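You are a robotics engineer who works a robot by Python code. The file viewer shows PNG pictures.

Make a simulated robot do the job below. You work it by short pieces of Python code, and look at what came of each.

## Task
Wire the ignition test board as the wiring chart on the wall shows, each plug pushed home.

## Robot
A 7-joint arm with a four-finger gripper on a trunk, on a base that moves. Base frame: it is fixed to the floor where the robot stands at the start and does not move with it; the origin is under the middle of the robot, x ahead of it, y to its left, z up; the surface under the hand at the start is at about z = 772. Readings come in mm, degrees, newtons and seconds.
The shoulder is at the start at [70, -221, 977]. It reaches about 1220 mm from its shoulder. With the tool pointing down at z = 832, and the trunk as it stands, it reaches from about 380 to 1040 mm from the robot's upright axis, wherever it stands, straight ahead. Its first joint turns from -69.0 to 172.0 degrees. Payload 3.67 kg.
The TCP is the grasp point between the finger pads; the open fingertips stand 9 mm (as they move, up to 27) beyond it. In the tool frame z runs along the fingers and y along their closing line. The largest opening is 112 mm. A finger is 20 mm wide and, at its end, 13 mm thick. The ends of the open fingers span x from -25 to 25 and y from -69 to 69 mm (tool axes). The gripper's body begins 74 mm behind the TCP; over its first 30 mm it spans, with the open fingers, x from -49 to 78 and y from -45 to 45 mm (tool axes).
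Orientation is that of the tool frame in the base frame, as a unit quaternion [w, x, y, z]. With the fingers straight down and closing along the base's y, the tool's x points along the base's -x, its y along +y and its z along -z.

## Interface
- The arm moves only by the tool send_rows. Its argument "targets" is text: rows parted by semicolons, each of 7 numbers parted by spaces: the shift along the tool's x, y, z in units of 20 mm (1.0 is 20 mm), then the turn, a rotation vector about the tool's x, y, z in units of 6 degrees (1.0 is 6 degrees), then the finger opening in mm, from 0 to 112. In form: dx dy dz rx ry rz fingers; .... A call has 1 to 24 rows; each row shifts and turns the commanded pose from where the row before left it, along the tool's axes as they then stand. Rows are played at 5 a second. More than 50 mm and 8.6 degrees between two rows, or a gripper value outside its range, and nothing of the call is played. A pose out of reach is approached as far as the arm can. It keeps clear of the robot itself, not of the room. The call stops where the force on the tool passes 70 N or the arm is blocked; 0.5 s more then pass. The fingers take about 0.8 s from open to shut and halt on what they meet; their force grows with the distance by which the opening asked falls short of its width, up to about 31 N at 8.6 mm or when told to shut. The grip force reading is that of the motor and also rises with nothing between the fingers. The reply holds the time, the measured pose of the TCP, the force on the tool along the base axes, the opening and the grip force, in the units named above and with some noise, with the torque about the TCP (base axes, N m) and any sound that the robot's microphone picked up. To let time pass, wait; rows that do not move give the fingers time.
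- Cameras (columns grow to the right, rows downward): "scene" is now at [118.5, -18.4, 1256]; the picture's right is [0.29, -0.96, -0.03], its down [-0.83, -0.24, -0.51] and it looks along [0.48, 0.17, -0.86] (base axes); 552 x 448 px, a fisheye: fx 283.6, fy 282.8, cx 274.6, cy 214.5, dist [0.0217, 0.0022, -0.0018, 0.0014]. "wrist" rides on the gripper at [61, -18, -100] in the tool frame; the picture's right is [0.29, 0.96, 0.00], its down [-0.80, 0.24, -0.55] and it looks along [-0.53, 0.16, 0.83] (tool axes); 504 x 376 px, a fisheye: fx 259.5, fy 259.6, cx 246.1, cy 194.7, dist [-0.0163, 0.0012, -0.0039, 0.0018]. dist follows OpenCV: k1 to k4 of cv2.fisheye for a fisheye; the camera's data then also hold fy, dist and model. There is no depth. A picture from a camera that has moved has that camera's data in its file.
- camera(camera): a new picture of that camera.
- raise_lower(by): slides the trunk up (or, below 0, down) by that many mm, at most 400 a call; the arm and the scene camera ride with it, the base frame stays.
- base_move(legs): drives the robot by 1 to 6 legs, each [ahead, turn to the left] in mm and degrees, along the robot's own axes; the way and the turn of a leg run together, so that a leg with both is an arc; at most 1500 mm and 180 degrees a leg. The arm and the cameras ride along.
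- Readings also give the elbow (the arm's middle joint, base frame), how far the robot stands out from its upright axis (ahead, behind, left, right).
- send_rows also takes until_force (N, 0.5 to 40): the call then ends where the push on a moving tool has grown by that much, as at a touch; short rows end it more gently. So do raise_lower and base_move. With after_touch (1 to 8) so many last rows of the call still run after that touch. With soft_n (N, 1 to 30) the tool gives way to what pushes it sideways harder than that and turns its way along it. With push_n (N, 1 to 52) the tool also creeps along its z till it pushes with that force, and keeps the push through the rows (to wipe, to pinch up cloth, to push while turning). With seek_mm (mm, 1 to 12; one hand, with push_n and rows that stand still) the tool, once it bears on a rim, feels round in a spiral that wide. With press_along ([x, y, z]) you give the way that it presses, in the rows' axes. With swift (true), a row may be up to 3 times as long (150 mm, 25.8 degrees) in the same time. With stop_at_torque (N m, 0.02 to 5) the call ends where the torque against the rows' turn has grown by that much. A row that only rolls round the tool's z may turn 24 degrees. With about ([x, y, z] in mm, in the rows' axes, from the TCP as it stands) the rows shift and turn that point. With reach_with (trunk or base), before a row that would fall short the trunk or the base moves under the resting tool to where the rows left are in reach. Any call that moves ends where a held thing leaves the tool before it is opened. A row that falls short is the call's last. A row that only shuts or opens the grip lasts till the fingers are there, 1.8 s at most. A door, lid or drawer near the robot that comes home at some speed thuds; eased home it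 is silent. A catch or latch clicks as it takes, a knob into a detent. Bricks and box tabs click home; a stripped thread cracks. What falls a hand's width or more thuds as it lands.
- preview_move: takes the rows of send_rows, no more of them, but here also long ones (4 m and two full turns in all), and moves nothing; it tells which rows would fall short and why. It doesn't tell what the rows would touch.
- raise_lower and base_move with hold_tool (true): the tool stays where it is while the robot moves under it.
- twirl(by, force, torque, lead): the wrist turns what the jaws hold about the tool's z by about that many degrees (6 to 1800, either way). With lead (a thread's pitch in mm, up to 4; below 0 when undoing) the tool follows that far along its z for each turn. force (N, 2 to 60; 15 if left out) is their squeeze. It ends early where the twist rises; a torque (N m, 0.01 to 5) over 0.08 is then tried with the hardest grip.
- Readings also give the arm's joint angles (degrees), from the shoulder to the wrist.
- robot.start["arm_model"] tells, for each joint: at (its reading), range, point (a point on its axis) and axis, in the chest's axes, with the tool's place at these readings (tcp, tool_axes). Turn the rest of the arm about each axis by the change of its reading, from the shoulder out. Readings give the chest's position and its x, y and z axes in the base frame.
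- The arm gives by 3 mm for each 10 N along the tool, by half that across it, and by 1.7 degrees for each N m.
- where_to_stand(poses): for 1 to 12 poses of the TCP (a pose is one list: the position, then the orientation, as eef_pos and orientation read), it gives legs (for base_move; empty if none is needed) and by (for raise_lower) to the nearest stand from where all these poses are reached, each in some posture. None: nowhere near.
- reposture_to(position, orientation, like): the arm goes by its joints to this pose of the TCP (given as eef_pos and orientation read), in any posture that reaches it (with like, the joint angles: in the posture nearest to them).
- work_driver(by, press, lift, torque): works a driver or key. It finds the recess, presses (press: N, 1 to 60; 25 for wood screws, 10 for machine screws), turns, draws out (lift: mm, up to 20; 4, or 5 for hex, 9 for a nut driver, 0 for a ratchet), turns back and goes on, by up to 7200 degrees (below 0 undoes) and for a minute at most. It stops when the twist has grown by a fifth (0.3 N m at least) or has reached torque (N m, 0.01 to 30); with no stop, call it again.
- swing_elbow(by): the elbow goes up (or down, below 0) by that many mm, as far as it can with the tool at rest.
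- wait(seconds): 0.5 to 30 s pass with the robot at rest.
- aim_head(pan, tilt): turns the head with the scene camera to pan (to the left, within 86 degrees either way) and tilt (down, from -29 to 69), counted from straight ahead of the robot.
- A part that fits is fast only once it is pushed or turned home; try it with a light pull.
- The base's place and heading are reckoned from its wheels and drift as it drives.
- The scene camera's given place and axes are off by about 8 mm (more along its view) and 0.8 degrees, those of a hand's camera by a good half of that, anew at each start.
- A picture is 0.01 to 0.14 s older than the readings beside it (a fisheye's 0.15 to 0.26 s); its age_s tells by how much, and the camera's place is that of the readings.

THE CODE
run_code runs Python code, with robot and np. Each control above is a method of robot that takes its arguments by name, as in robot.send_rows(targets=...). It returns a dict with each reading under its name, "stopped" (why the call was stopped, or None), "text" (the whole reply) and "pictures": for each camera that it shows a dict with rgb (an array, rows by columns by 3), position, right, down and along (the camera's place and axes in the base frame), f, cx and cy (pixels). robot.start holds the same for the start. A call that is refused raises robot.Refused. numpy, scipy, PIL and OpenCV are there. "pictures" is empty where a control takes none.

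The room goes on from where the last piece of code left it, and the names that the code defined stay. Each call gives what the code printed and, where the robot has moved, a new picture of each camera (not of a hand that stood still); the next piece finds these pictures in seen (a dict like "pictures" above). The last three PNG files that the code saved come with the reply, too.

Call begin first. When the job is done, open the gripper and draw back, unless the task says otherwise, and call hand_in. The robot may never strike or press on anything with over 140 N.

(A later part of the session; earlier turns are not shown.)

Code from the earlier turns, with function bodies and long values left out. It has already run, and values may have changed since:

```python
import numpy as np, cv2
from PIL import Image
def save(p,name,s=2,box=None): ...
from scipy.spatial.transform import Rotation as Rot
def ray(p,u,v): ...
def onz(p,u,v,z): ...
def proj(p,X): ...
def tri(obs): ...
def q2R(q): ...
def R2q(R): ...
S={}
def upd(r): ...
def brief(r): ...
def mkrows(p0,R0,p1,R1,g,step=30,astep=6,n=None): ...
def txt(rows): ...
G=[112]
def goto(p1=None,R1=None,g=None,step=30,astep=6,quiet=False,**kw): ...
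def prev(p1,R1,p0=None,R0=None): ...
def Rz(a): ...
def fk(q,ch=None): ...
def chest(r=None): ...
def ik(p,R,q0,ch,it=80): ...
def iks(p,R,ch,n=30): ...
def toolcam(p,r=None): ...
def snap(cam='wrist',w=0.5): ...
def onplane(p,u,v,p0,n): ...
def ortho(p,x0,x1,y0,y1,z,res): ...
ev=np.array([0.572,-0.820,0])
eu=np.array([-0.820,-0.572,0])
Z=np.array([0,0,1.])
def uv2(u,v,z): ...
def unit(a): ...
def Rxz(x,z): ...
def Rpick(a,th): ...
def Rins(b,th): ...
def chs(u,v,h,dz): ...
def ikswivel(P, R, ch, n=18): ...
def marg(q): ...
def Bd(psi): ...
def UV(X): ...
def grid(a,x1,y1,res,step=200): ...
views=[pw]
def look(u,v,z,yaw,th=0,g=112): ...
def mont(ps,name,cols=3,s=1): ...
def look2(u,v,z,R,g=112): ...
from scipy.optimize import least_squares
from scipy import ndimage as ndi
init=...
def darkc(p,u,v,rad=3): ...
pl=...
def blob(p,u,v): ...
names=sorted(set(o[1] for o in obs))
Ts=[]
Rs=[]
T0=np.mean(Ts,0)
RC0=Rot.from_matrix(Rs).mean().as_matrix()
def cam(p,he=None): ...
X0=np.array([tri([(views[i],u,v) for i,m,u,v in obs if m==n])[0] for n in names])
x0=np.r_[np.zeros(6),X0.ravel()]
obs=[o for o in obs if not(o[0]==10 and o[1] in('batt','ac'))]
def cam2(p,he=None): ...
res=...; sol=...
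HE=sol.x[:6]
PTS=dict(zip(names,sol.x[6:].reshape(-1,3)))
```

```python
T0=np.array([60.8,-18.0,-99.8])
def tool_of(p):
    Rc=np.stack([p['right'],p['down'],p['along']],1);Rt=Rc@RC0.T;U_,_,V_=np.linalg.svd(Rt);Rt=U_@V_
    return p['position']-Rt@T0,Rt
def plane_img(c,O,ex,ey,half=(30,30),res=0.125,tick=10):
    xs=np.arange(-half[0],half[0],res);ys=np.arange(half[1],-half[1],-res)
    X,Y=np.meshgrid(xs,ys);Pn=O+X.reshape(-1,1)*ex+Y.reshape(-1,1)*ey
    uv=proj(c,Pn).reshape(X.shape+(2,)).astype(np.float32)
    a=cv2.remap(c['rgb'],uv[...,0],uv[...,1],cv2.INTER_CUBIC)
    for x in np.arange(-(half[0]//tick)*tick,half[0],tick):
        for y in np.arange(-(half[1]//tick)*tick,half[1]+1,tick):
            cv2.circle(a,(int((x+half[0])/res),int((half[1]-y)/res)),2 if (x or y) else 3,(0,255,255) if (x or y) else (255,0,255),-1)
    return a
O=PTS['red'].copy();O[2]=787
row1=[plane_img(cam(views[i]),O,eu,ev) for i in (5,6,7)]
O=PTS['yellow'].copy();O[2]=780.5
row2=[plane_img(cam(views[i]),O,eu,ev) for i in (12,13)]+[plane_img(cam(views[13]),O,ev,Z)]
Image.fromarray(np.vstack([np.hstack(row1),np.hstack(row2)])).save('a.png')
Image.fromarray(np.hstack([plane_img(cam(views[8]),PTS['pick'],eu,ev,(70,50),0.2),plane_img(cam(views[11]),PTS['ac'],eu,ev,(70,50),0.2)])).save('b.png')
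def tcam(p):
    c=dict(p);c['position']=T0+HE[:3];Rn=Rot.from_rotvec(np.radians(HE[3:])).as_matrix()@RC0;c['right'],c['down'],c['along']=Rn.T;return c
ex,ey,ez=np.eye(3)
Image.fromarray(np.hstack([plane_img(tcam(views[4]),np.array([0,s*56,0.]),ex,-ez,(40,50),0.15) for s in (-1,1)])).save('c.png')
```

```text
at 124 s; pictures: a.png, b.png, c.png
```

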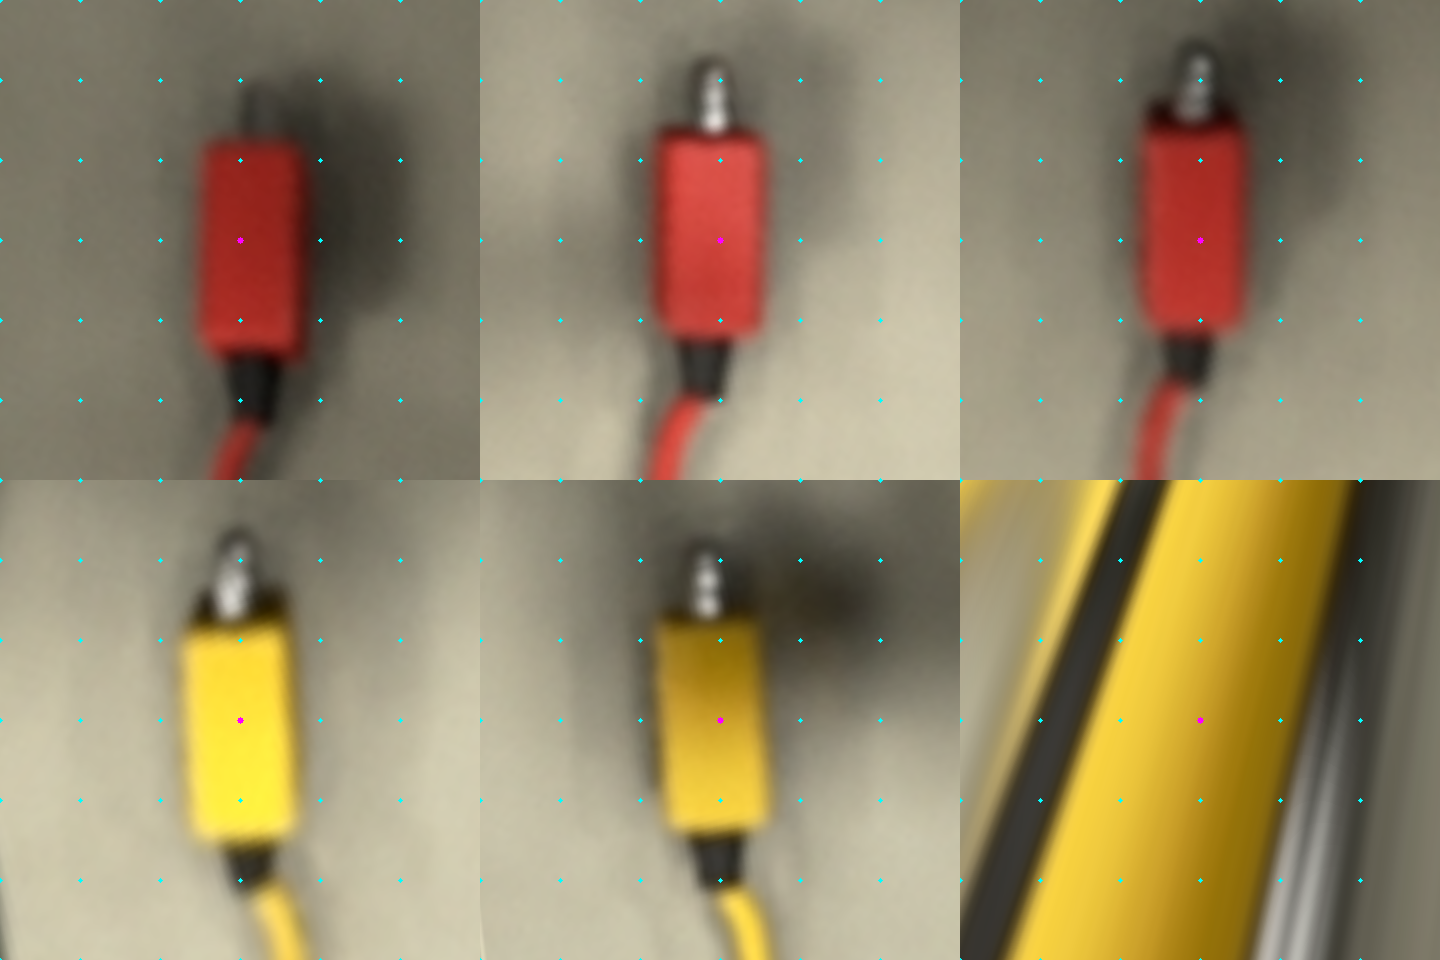

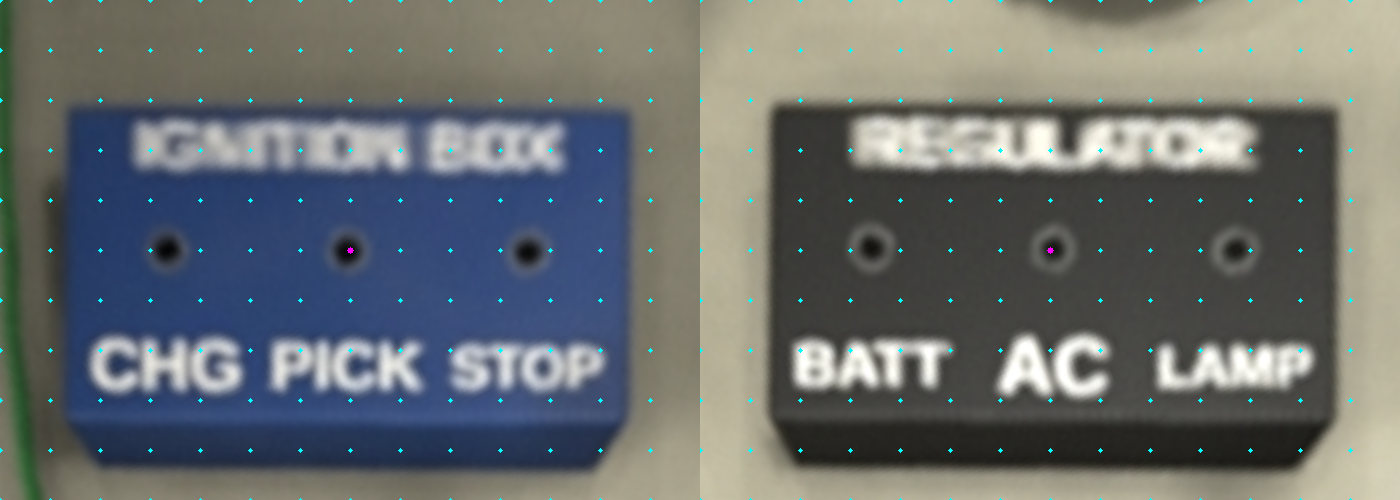

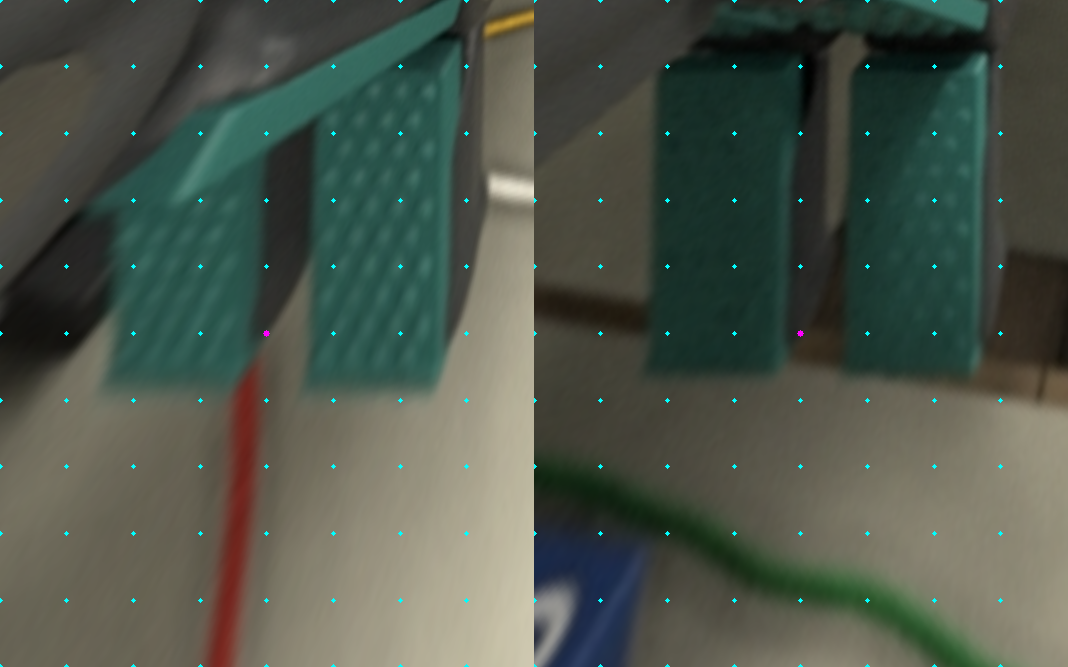

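```python
def snap(cam_='wrist',w=0.5):
    r=upd(robot.wait(seconds=w));p=robot.camera(camera=cam_)['pictures'][cam_];p['P']=S['p'].copy();p['R']=S['R'].copy()
    pw_=p if cam_=='wrist' else robot.camera(camera='wrist')['pictures']['wrist']
    S['p'],S['R']=tool_of(pw_);p['Pt'],p['Rt']=S['p'].copy(),S['R'].copy();p['F']=np.array(r['ft_force']);return p
def shift(d,g=None,step=5,**kw):
    if g is None:g=G[0]
    G[0]=g;d=np.array(d,float);n=int(max(1,np.ceil(np.linalg.norm(d)/step-1e-6)))
    rows=[list(S['R'].T@d/n/20)+[0,0,0,g]]*n
    for i in range(0,n,24):
        r=upd(robot.send_rows(targets=txt(rows[i:i+24]),**kw))
        if r['stopped']:break
    return r
def grip(g,n=3):
    G[0]=g;r=upd(robot.send_rows(targets=txt([[0,0,0,0,0,0,g]]*n)));return r
def fine(P,R,g=None,tol=0.5,it=3,step=25,astep=5):
    for k in range(it):
        r=goto(P,R,g=g,step=step,astep=astep,quiet=True)
        if r['stopped'] or 'short' in r['text']: print(r['text']);return snap()
        p=snap();e=np.linalg.norm(S['p']-P);ea=np.degrees(Rot.from_matrix(S['R'].T@R).magnitude())
        if e<tol and ea<0.5:break
    print('at',UV(S['p']),'err',(S['p']-P).round(1),round(ea,2),'F',p['F'],'w',S['r']['grip_width'],'J',S['r']['joint angles']);return p
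snap()
fine(uv2(-140,395,850),Rpick(-ev,0),g=30,it=1)
p=fine(uv2(-140,395,810),Rpick(-ev,0),g=30)
r=shift([0,0,-12],step=0.5,until_force=3);brief(r);p=snap();print(UV(S['p']),p['F'],S['r']['torque'])
shift([0,0,6],step=3);grip(13);snap();print(UV(S['p']))
r=shift([0,0,-12],step=0.5,until_force=3);brief(r);p=snap();print(UV(S['p']),p['F'],S['r']['torque'])
p13=p
shift([0,0,30],step=10);
```

```text
at [-140.   395.2  851. ] err [ 0.3 -0.3  1. ] 0.22 F [0.4 0.1 0.1] w 29.8 J [78.4, 46.2, 75.4, 103.0, 76.1, 69.7, 89.6]
at [-140.6  394.   810.3] err [0.1 1.1 0.3] 0.14 F [0.2 0.2 0. ] w 29.8 J [75.7, 45.0, 74.7, 100.6, 74.2, 67.2, 89.5]
t 138.0 pos [338.5, -242.3, 800.2] q [0.0, 0.887, -0.462, 0.001] F [0.3, 0.8, 1.0] T [0.05, 0.01, -0.03] w 29.8 ff 0.1 stop stopped in row 24: the force on the tool changed by as much as was asked; the commanded pose now lies on the row's line, as far along as the tool got
   J [75.1, 44.6, 74.2, 99.9, 73.8, 66.4, 89.4] elbow [-42.3, -460.9, 1221.0]
[-138.9  393.2  799.5] [-0.7 -0.3  1.1] [0.01, 0.0, -0.06]
[-138.   394.2  806.3]
t 144.5 pos [338.8, -242.1, 797.8] q [-0.001, 0.887, -0.462, 0.001] F [0.2, 0.4, 1.6] T [0.05, 0.01, -0.01] w 12.2 ff 0.0 stop stopped in row 17: the force on the tool changed by as much as was asked; the commanded pose now lies on the row's line, as far along as the tool got
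   J [75.2, 44.6, 74.0, 99.8, 73.9, 66.2, 89.4] elbow [-40.9, -459.9, 1222.8]
[-139.4  394.5  798.3] [0.2 1.3 1. ] [0.02, 0.01, -0.01]
at 146 s; pictures: scene, wrist
```

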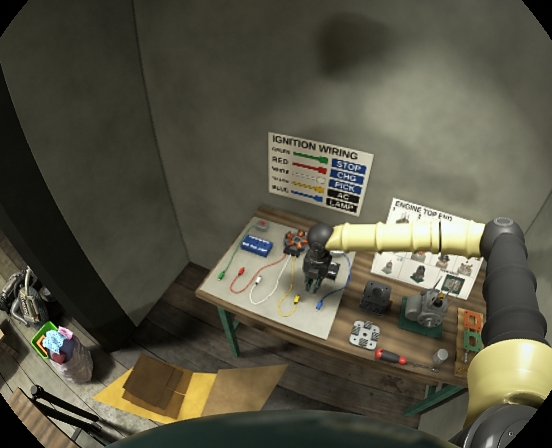

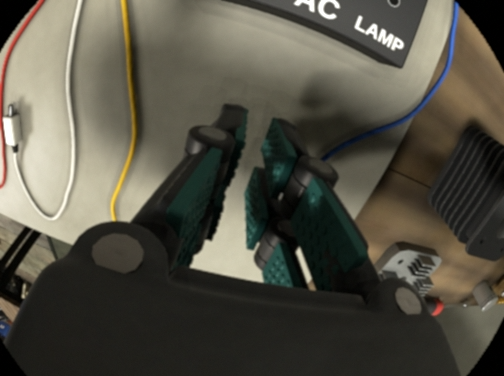

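```python
ZB=775.2;ZC=780.7
TH=4
def planeplug(p,C,a,half=(45,60),res=0.125,z=786):
    O=C.copy();O[2]=z;return plane_img(cam(p),O,np.cross(a,Z),a,half,res)
def grasp_pose(C,a,dz=0,th=None):
    th=TH if th is None else th
    R=Rpick(a,th);P=C-R@np.array([-18.3,0,22]);P[2]=799.7+25*np.sin(np.radians(th))+dz
    return P,R
snap();goto(uv2(-200,380,880),None,g=60,quiet=True)
C=PTS['green'].copy();a=-ev
P,R=grasp_pose(C,a,40)
goto(P+[0,0,40],R,g=60,quiet=True)
p=fine(P,R,g=60,it=2)
Image.fromarray(planeplug(p,C,a)).save('a.png');save(p,'b.png',2.5)
```

```text
at [-466.6  338.1  842.4] err [ 0.2 -0.1  1. ] 0.43 F [-0.4  0.2  0. ] w 59.6 J [76.2, 10.9, 80.2, 70.1, 85.0, 73.6, 89.9]
at 152 s; pictures: scene, wrist, a.png, b.png
```

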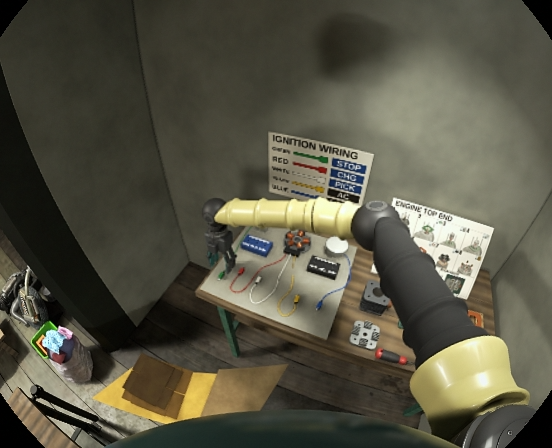

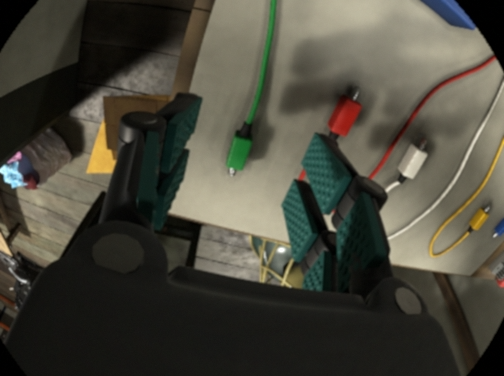

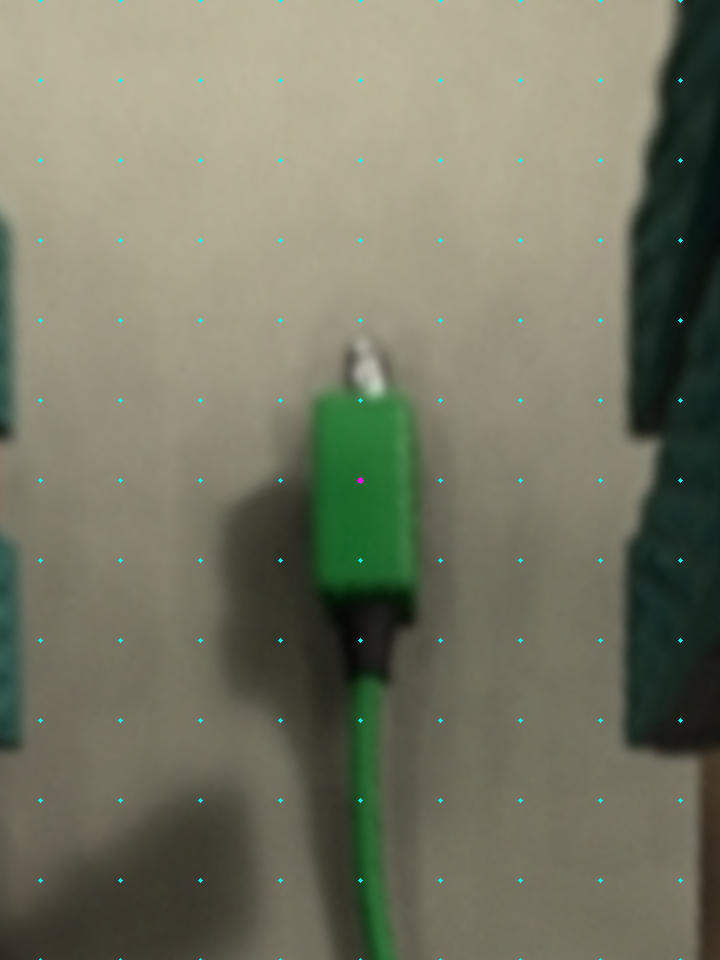

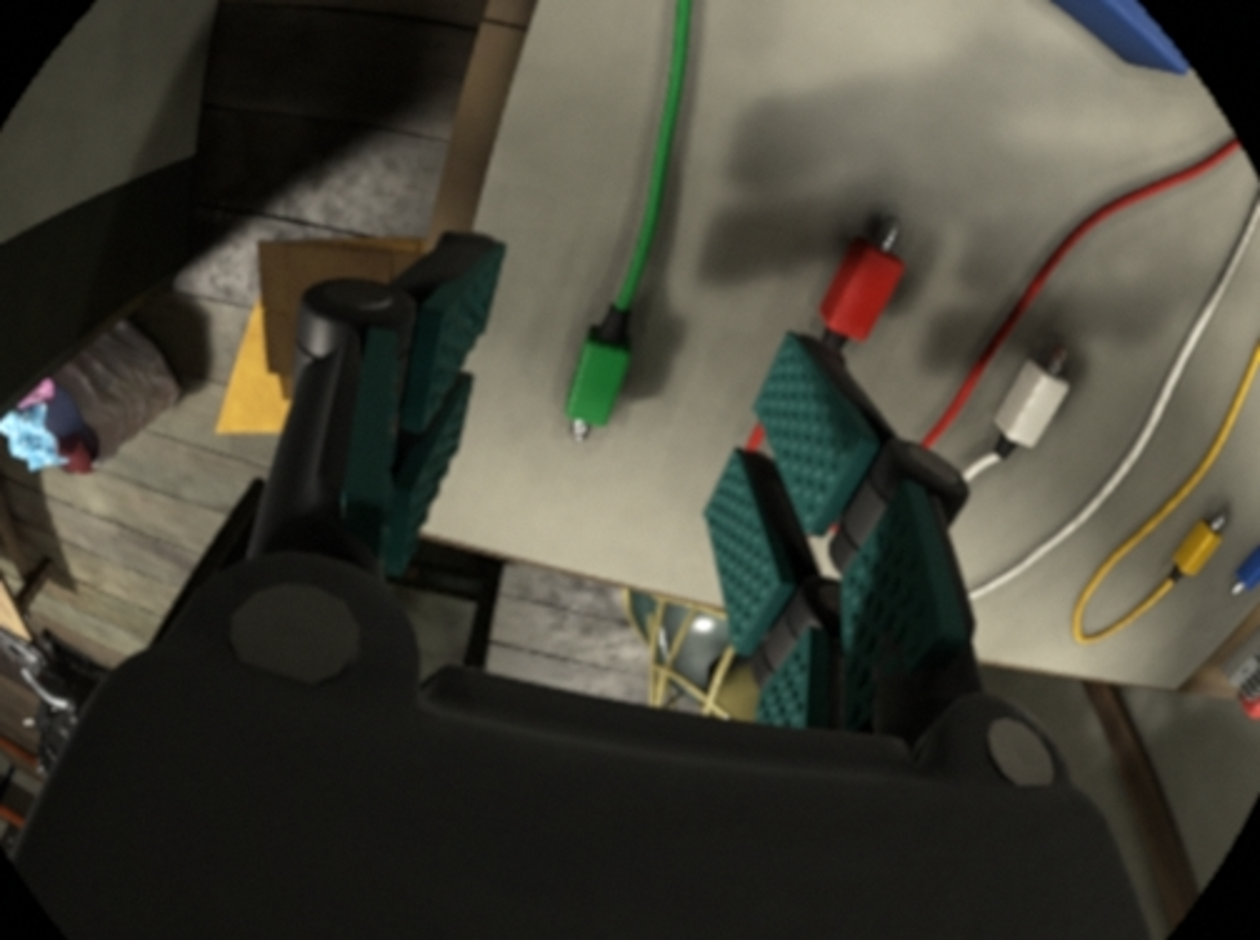

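```python
a=Rz(1)@-ev;C=PTS['green']+np.cross(-ev,Z)*0.3+(-ev)*-0.5
P,R=grasp_pose(C,a,5)
p=fine(P,R,g=26,it=3,step=10)
Image.fromarray(planeplug(p,C,a)).save('a.png');save(p,'b.png',5,(160,90,340,290))
```

```text
at [-467.   338.3  808.6] err [-0.2  0.   2.1] 0.62 F [ 0.5  0.5 -0.5] w 25.5 J [74.3, 9.8, 79.1, 67.4, 84.4, 71.7, 87.2]
at 156 s; pictures: scene, wrist, a.png, b.png
```

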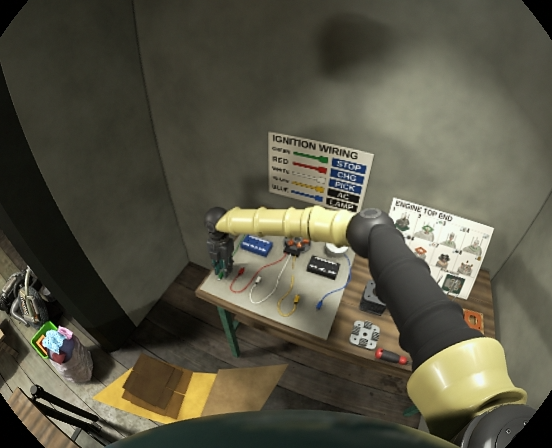

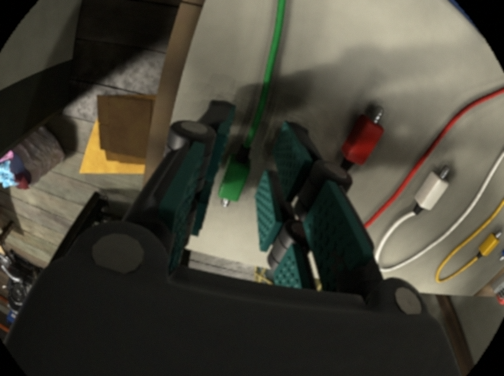

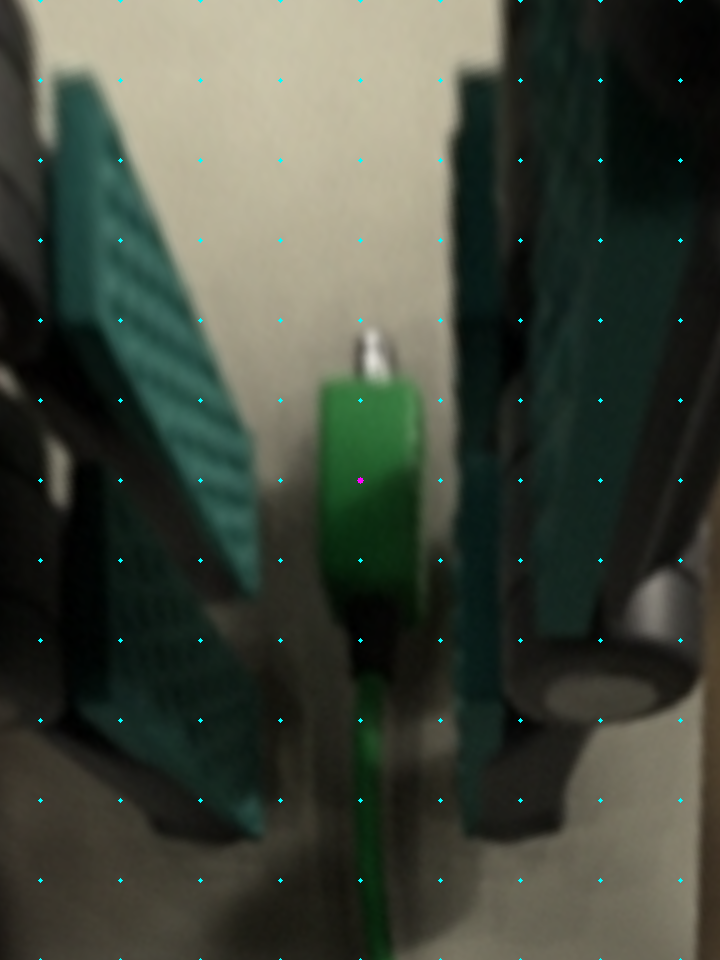

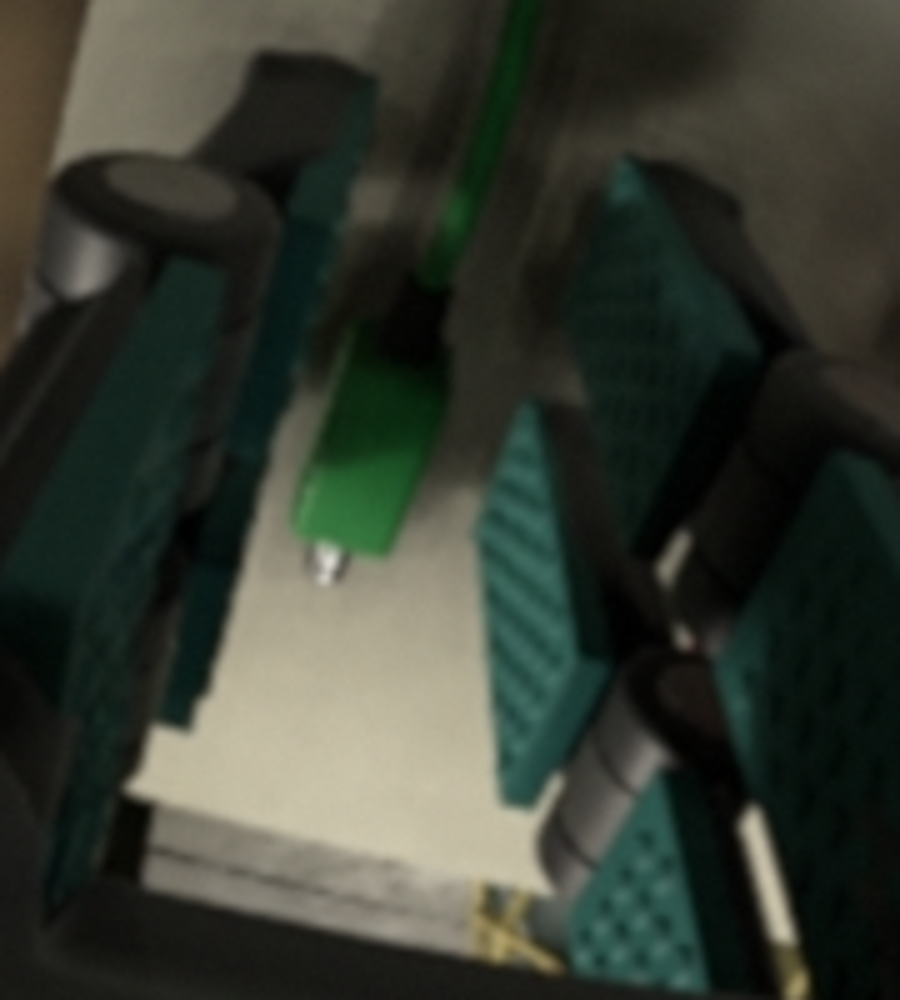

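```python
shift(np.cross(a,Z)*1.0-a*0.7,g=22)
r=shift([0,0,-11],step=0.5,until_force=2.5);brief(r)
p=snap();print(UV(S['p']),p['F'])
shift([0,0,0.3]);r=grip(16);r=grip(0,5);brief(r)
p=snap();print(UV(S['p']),p['F'])
Image.fromarray(planeplug(p,C,a)).save('a.png');save(p,'b.png',5,(160,90,340,290))
```

```text
t 159.9 pos [578.8, -10.7, 800.7] q [-0.017, 0.892, -0.45, -0.028] F [0.2, 0.0, 1.0] T [-0.07, -0.01, 0.02] w 21.6 ff 0.2 stop stopped in row 15: the force on the tool changed by as much as was asked; the commanded pose now lies on the row's line, as far along as the tool got
   J [74.0, 9.4, 79.0, 66.5, 84.4, 71.3, 86.7] elbow [189.9, -247.7, 1181.5]
[-468.8  339.2  801.3] [0.4 0.1 0.5]
t 163.0 pos [577.7, -9.8, 801.6] q [-0.018, 0.891, -0.453, -0.028] F [-0.5, 0.6, -0.7] T [0.05, 0.01, -0.01] w 13.2 ff 30.6 stop None
   J [74.0, 9.5, 79.0, 66.6, 84.4, 71.3, 87.1] elbow [189.9, -247.7, 1181.5]
[-467.3  340.   801.4] [ 0.1  0.1 -0.4]
at 164 s; pictures: scene, wrist, a.png, b.png
```

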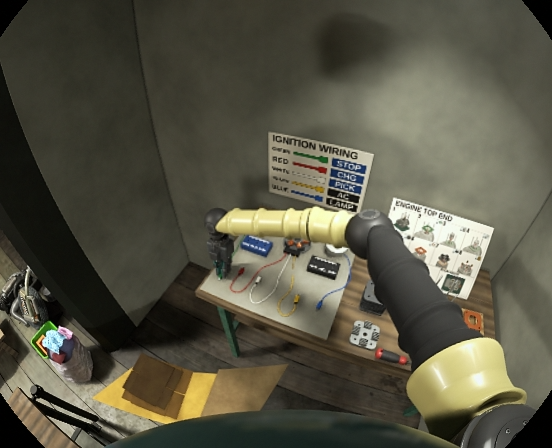

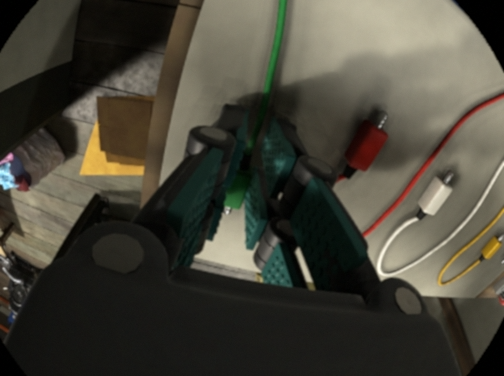

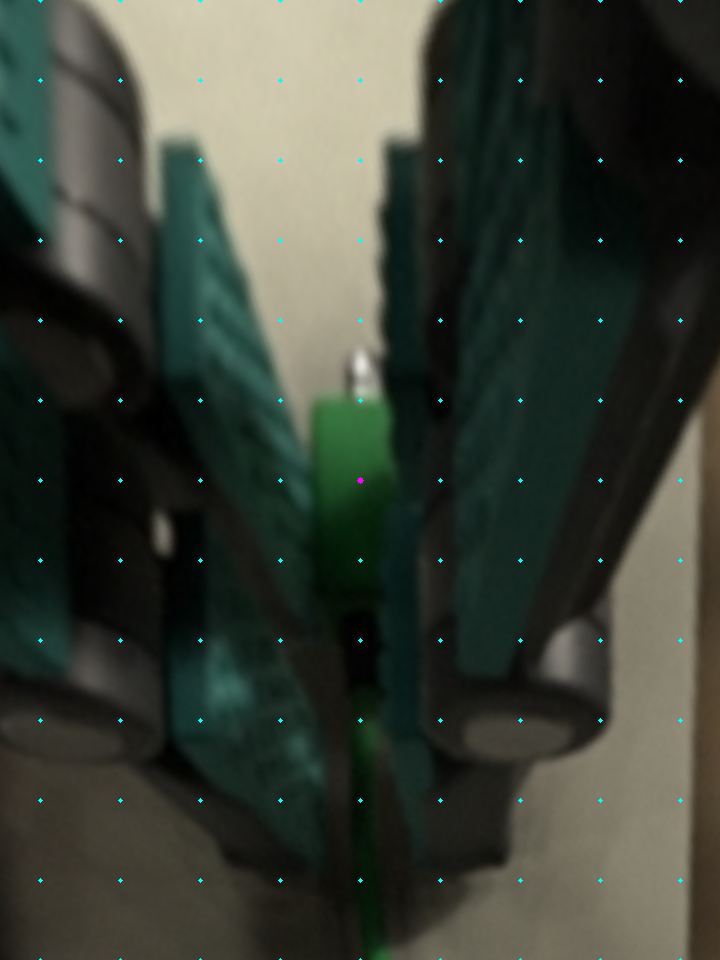

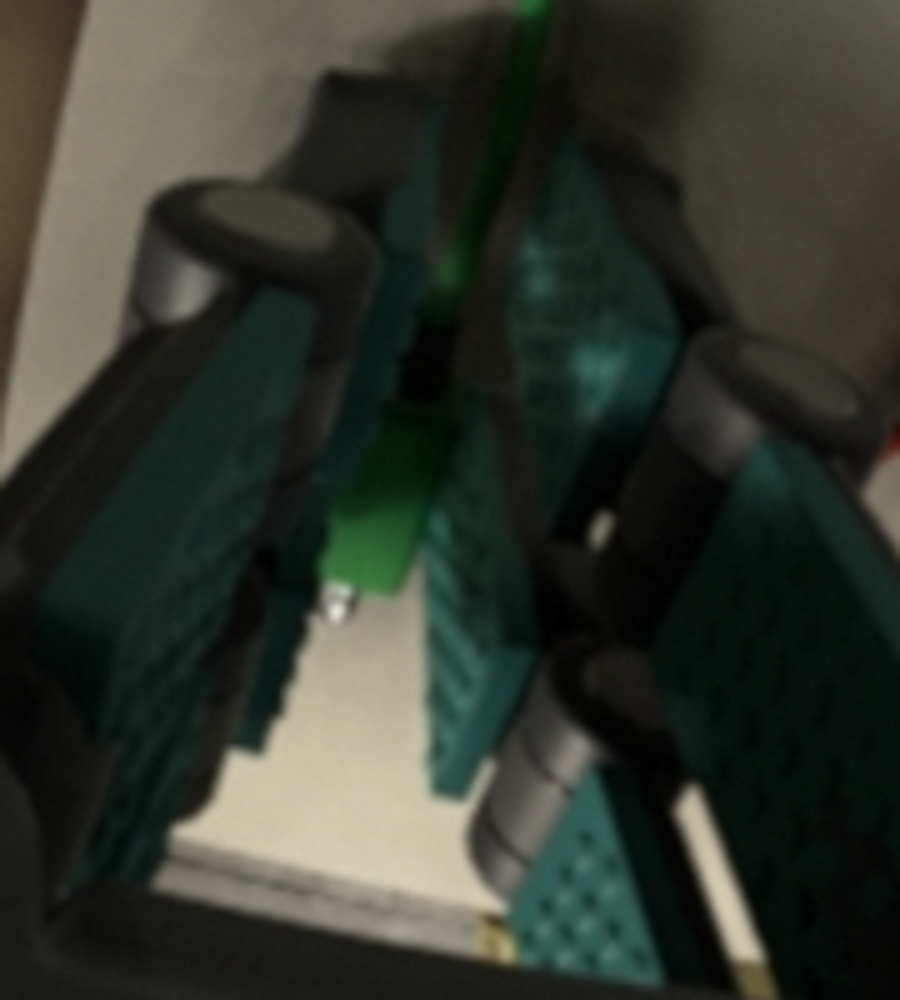

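```python
def px(box,s,u,v): return box[0]+(u+.5)/s-.5,box[1]+(v+.5)/s-.5
BX=(160,90,340,290)
def intool(p,X): return p['Rt'].T@(X-p['Pt'])
tip=intool(p,onz(cam(p),*px(BX,5,336,618),ZC));print('tip',tip,'axis',p['Rt'].T@a)
print('front top edge',intool(p,onz(cam(p),*px(BX,5,360,588),786.2)))
pg0=p
shift([0,0,30],step=8);p=snap();print(S['r']['grip_width'],p['F']);save(p,'a.png',5,BX)
R1=Rins(Bd(5),TH)
Pmid=uv2(-450,400,900)
print(prev(Pmid,R1))
```

```text
tip [-40.141   1.003  23.415] axis [-0.998 -0.004  0.067]
front top edge [-30.228   1.637  17.239]
13.2 [ 0.1  0.5 -0.3]
every row is in reach
at 165 s; pictures: scene, wrist, a.png
```

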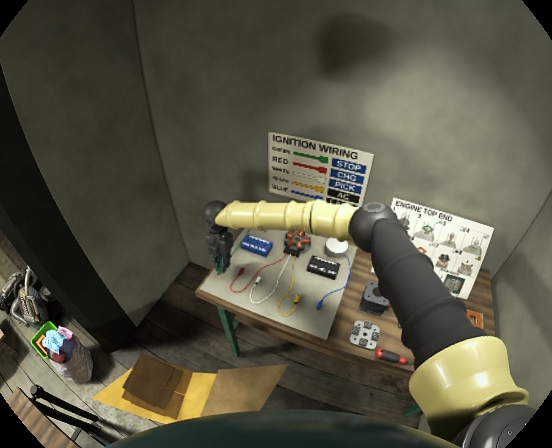

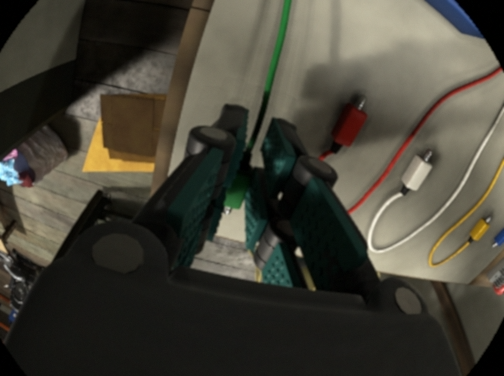

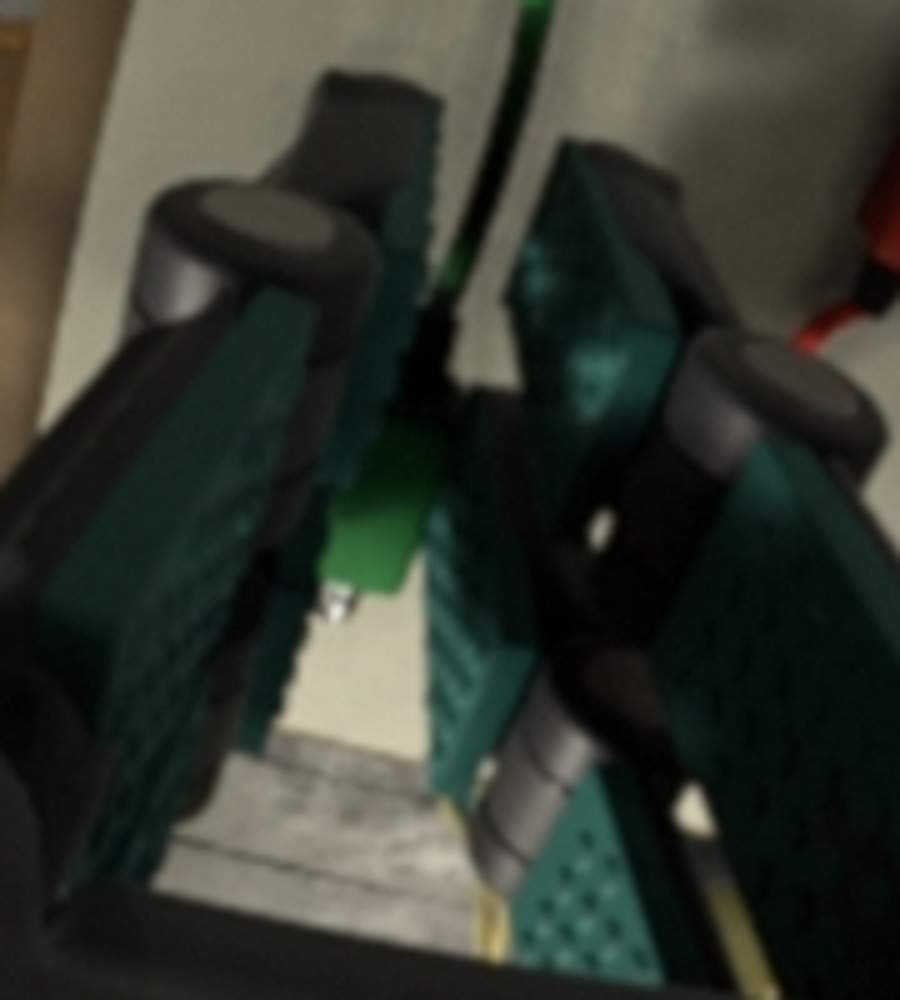

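```python
TIP=np.array([-40.1,0.7,23.4])
r=goto(Pmid,R1,step=15,astep=5);p=snap();print(p['F'],S['r']['grip_width']);save(p,'a.png',2)
def ins_pose(sock,R,h): return sock+h*Z-R@TIP
P=ins_pose(PTS['stop'],R1,75);goto(P,R1,step=15);p=snap();print(p['F'],S['r']['grip_width']);save(p,'b.png',2)
ps=snap('scene');save(ps,'c.png',7,(190,200,370,340))
```

```text
t 169.1 pos [596.5, -69.3, 901.1] q [0.288, 0.661, -0.31, 0.62] F [1.0, 0.5, 0.0] T [0.04, -0.03, -0.02] w 13.2 ff 31.0 stop None
   J [84.6, -2.2, 44.8, 80.7, 17.9, 100.3, 137.6] elbow [245.7, -172.1, 1257.2]
[-0.4  0.4 -0.7] 13.2
t 171.8 pos [584.8, -183.2, 917.7] q [0.29, 0.664, -0.309, 0.616] F [-0.3, 0.6, -0.1] T [0.03, 0.02, 0.02] w 13.2 ff 31.3 stop None
   J [88.3, 6.8, 42.4, 85.1, 14.7, 95.1, 138.5] elbow [214.6, -246.5, 1287.4]
[-0.1  0.1 -0.8] 13.2
at 173 s; pictures: scene, wrist, a.png, b.png, c.png
```

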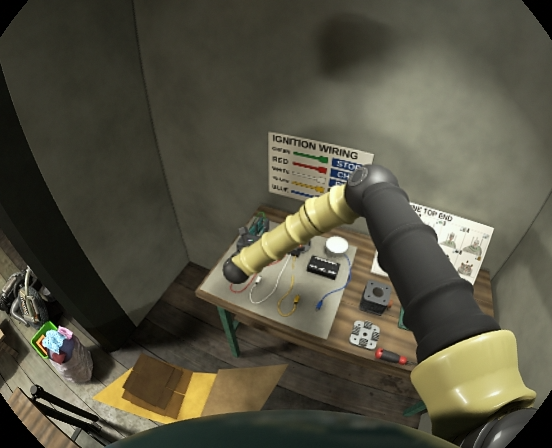

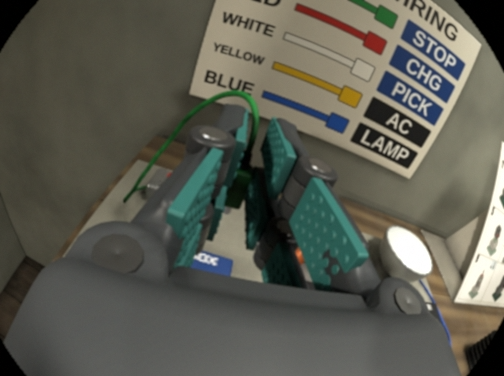

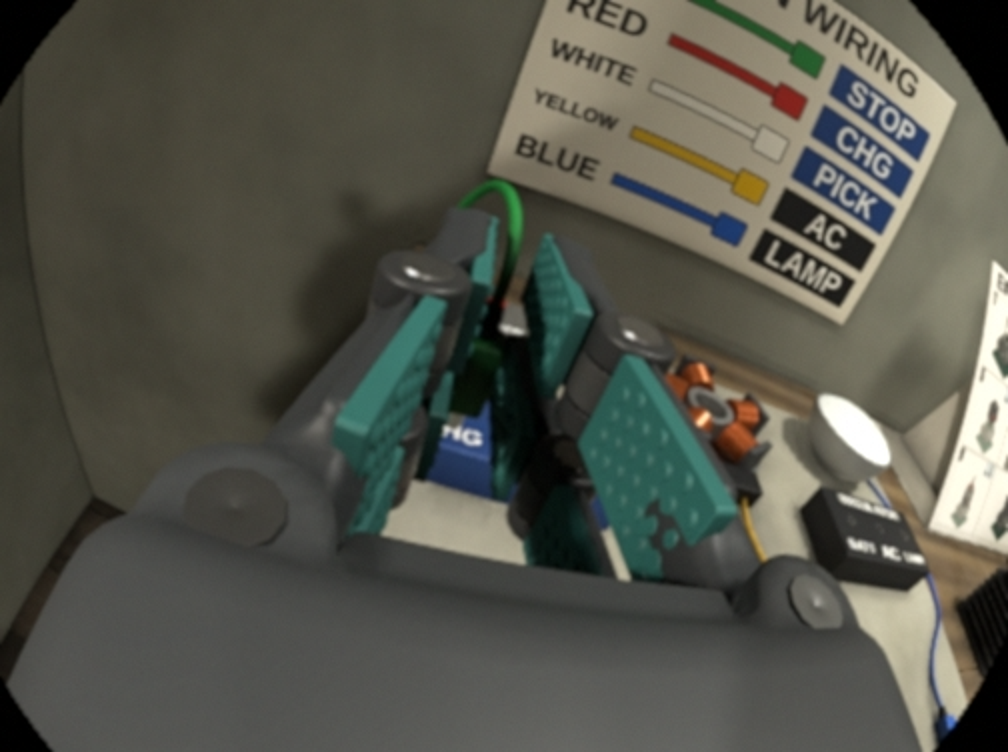

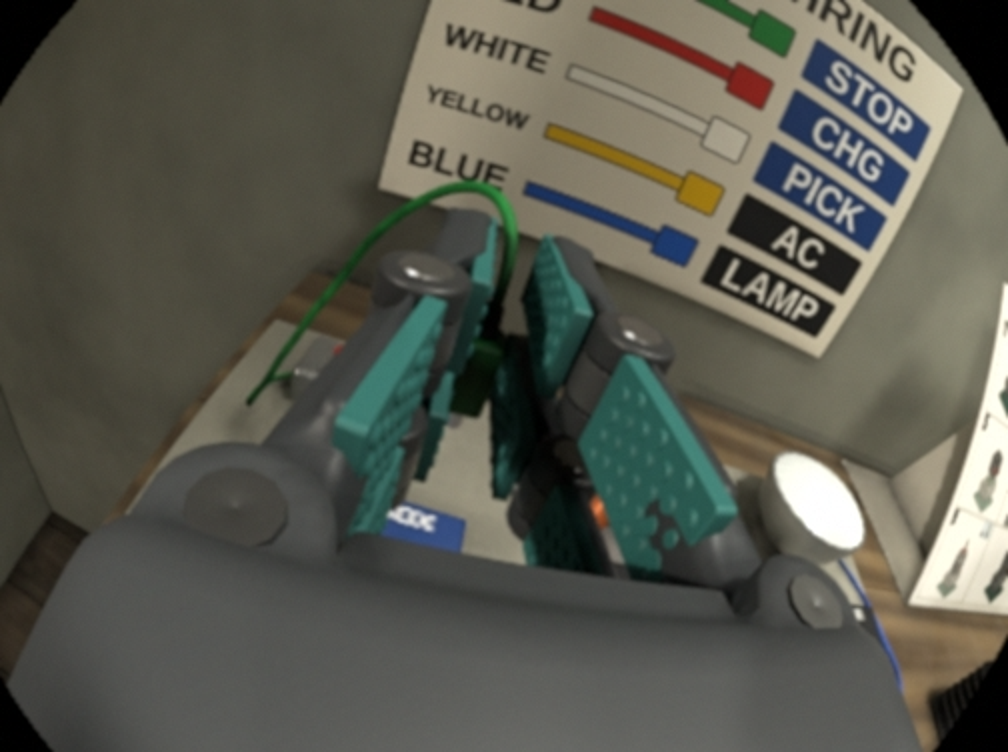

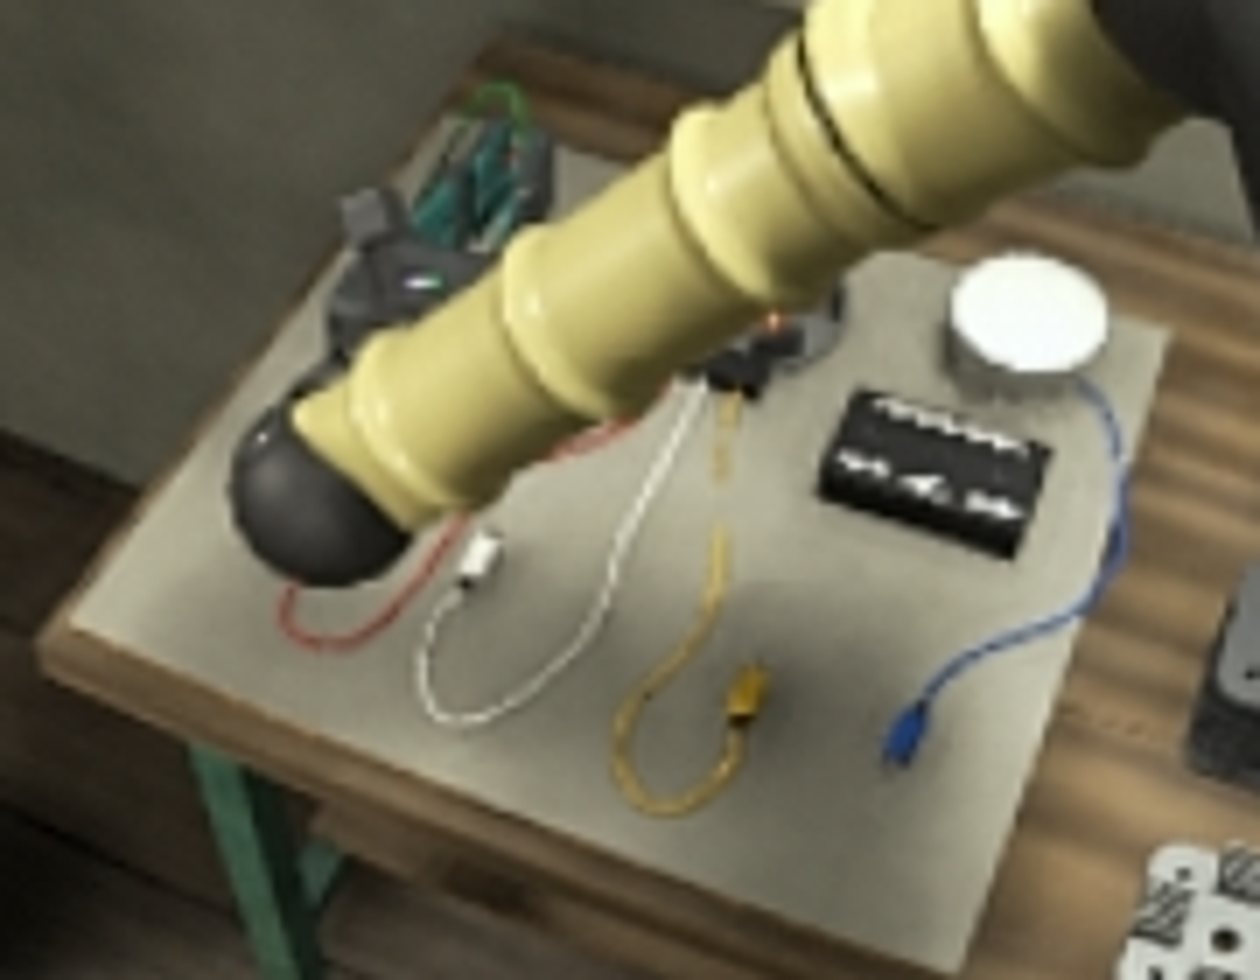

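```python
def zoom(p,name,box=(180,160,290,270),s=9,marks=(),gam=0.6):
    a=(255*(p['rgb'][box[1]:box[3],box[0]:box[2]]/255.)**gam).astype(np.uint8)
    a=cv2.resize(a,None,fx=s,fy=s,interpolation=cv2.INTER_CUBIC)
    for (u,v),col in marks:
        cv2.circle(a,(int((u-box[0]+.5)*s),int((v-box[1]+.5)*s)),3,col,-1)
    Image.fromarray(a).save(name)
def marks(p,sock,h=None):
    m=[(proj(cam(p),sock),(255,0,0)),(proj(tcam(p),TIP),(0,255,255))]
    T=p['Pt']+p['Rt']@TIP;T[2]=sock[2];m.append((proj(cam(p),T),(255,255,0)));return m
goto(ins_pose(PTS['stop'],R1,30),R1,step=12,quiet=True);snap()
p=fine(ins_pose(PTS['stop'],R1,10),R1,step=6,it=2)
zoom(p,'a.png',marks=marks(p,PTS['stop']))
```

```text
at [-373.2  484.7  851.9] err [-1.2  0.3 -0.6] 0.28 F [-0.2  0.5  0.3] w 13.2 J [82.4, 4.7, 40.7, 78.5, 12.9, 93.7, 140.8]
at 177 s; pictures: scene, wrist, a.png
```

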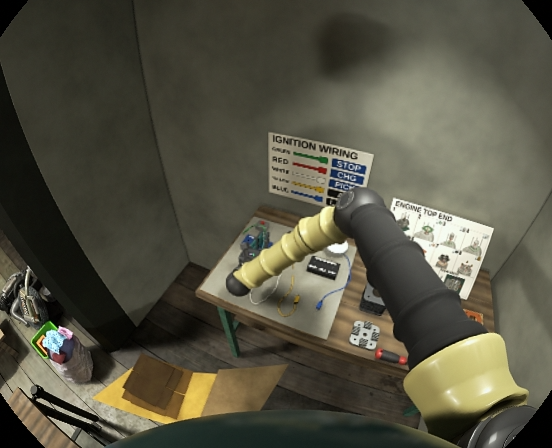

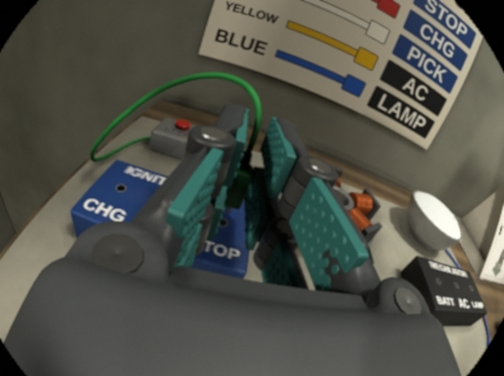

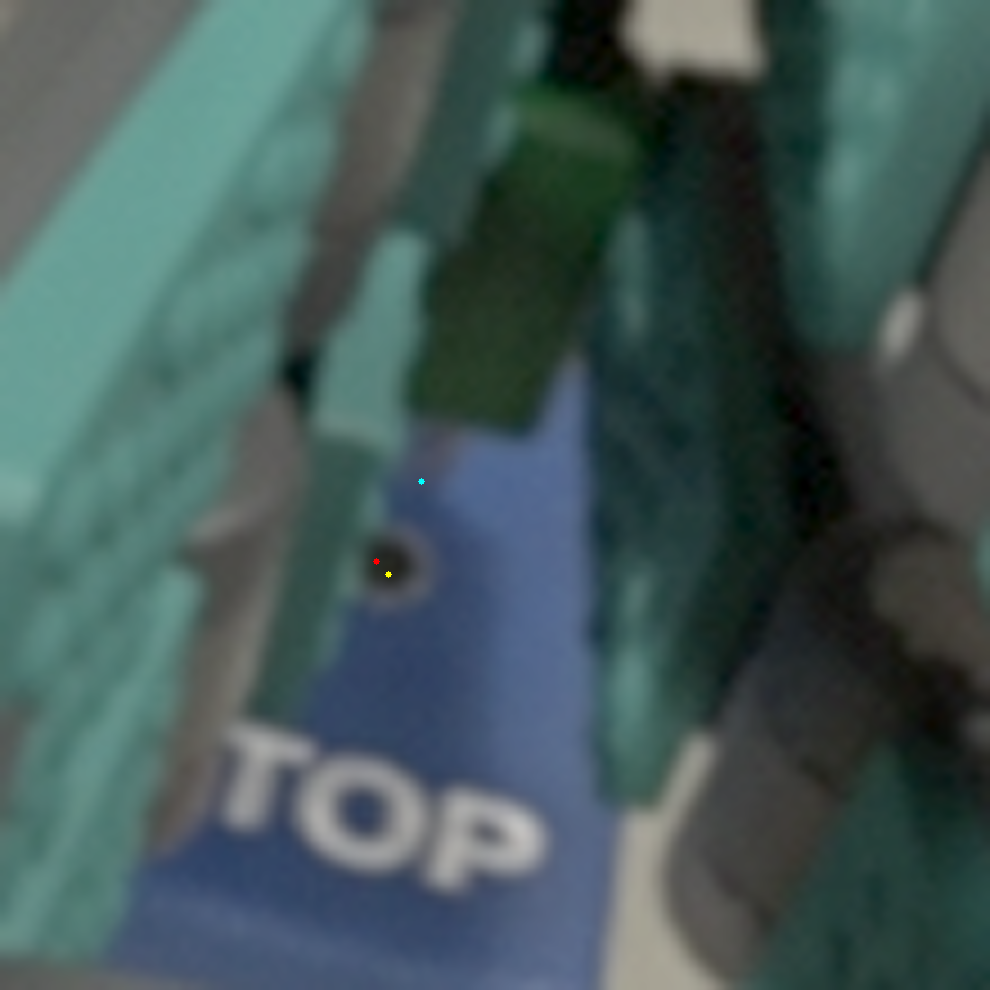

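```python
def tipz(): return (S['p']+S['R']@TIP)
shift(-6*Z+0.5*ev,step=2);p=snap();print(UV(tipz()),p['F']);zoom(p,'a.png',marks=marks(p,PTS['stop']))
r=shift(-8*Z,step=0.6,until_force=4);brief(r);p=snap();print(UV(tipz()),p['F'],S['r']['torque']);zoom(p,'b.png',marks=marks(p,PTS['stop']))
```

```text
[-376.7  506.1  805. ] [-0.3 -0.1 -0.6]
t 180.3 pos [582.4, -181.2, 844.0] q [0.29, 0.664, -0.31, 0.616] F [-0.1, -0.2, 0.2] T [0.04, 0.01, -0.04] w 13.2 ff 30.7 stop stopped in row 5: the force on the tool changed by as much as was asked; the commanded pose now lies on the row's line, as far along as the tool got
   J [81.7, 4.5, 40.6, 77.6, 12.7, 93.5, 141.0] elbow [219.2, -226.1, 1227.4]
[-374.7  505.4  803. ] [ 0.2 -0.1  0.2] [-0.01, 0.02, 0.02]
at 181 s; pictures: scene, wrist, a.png, b.png
```

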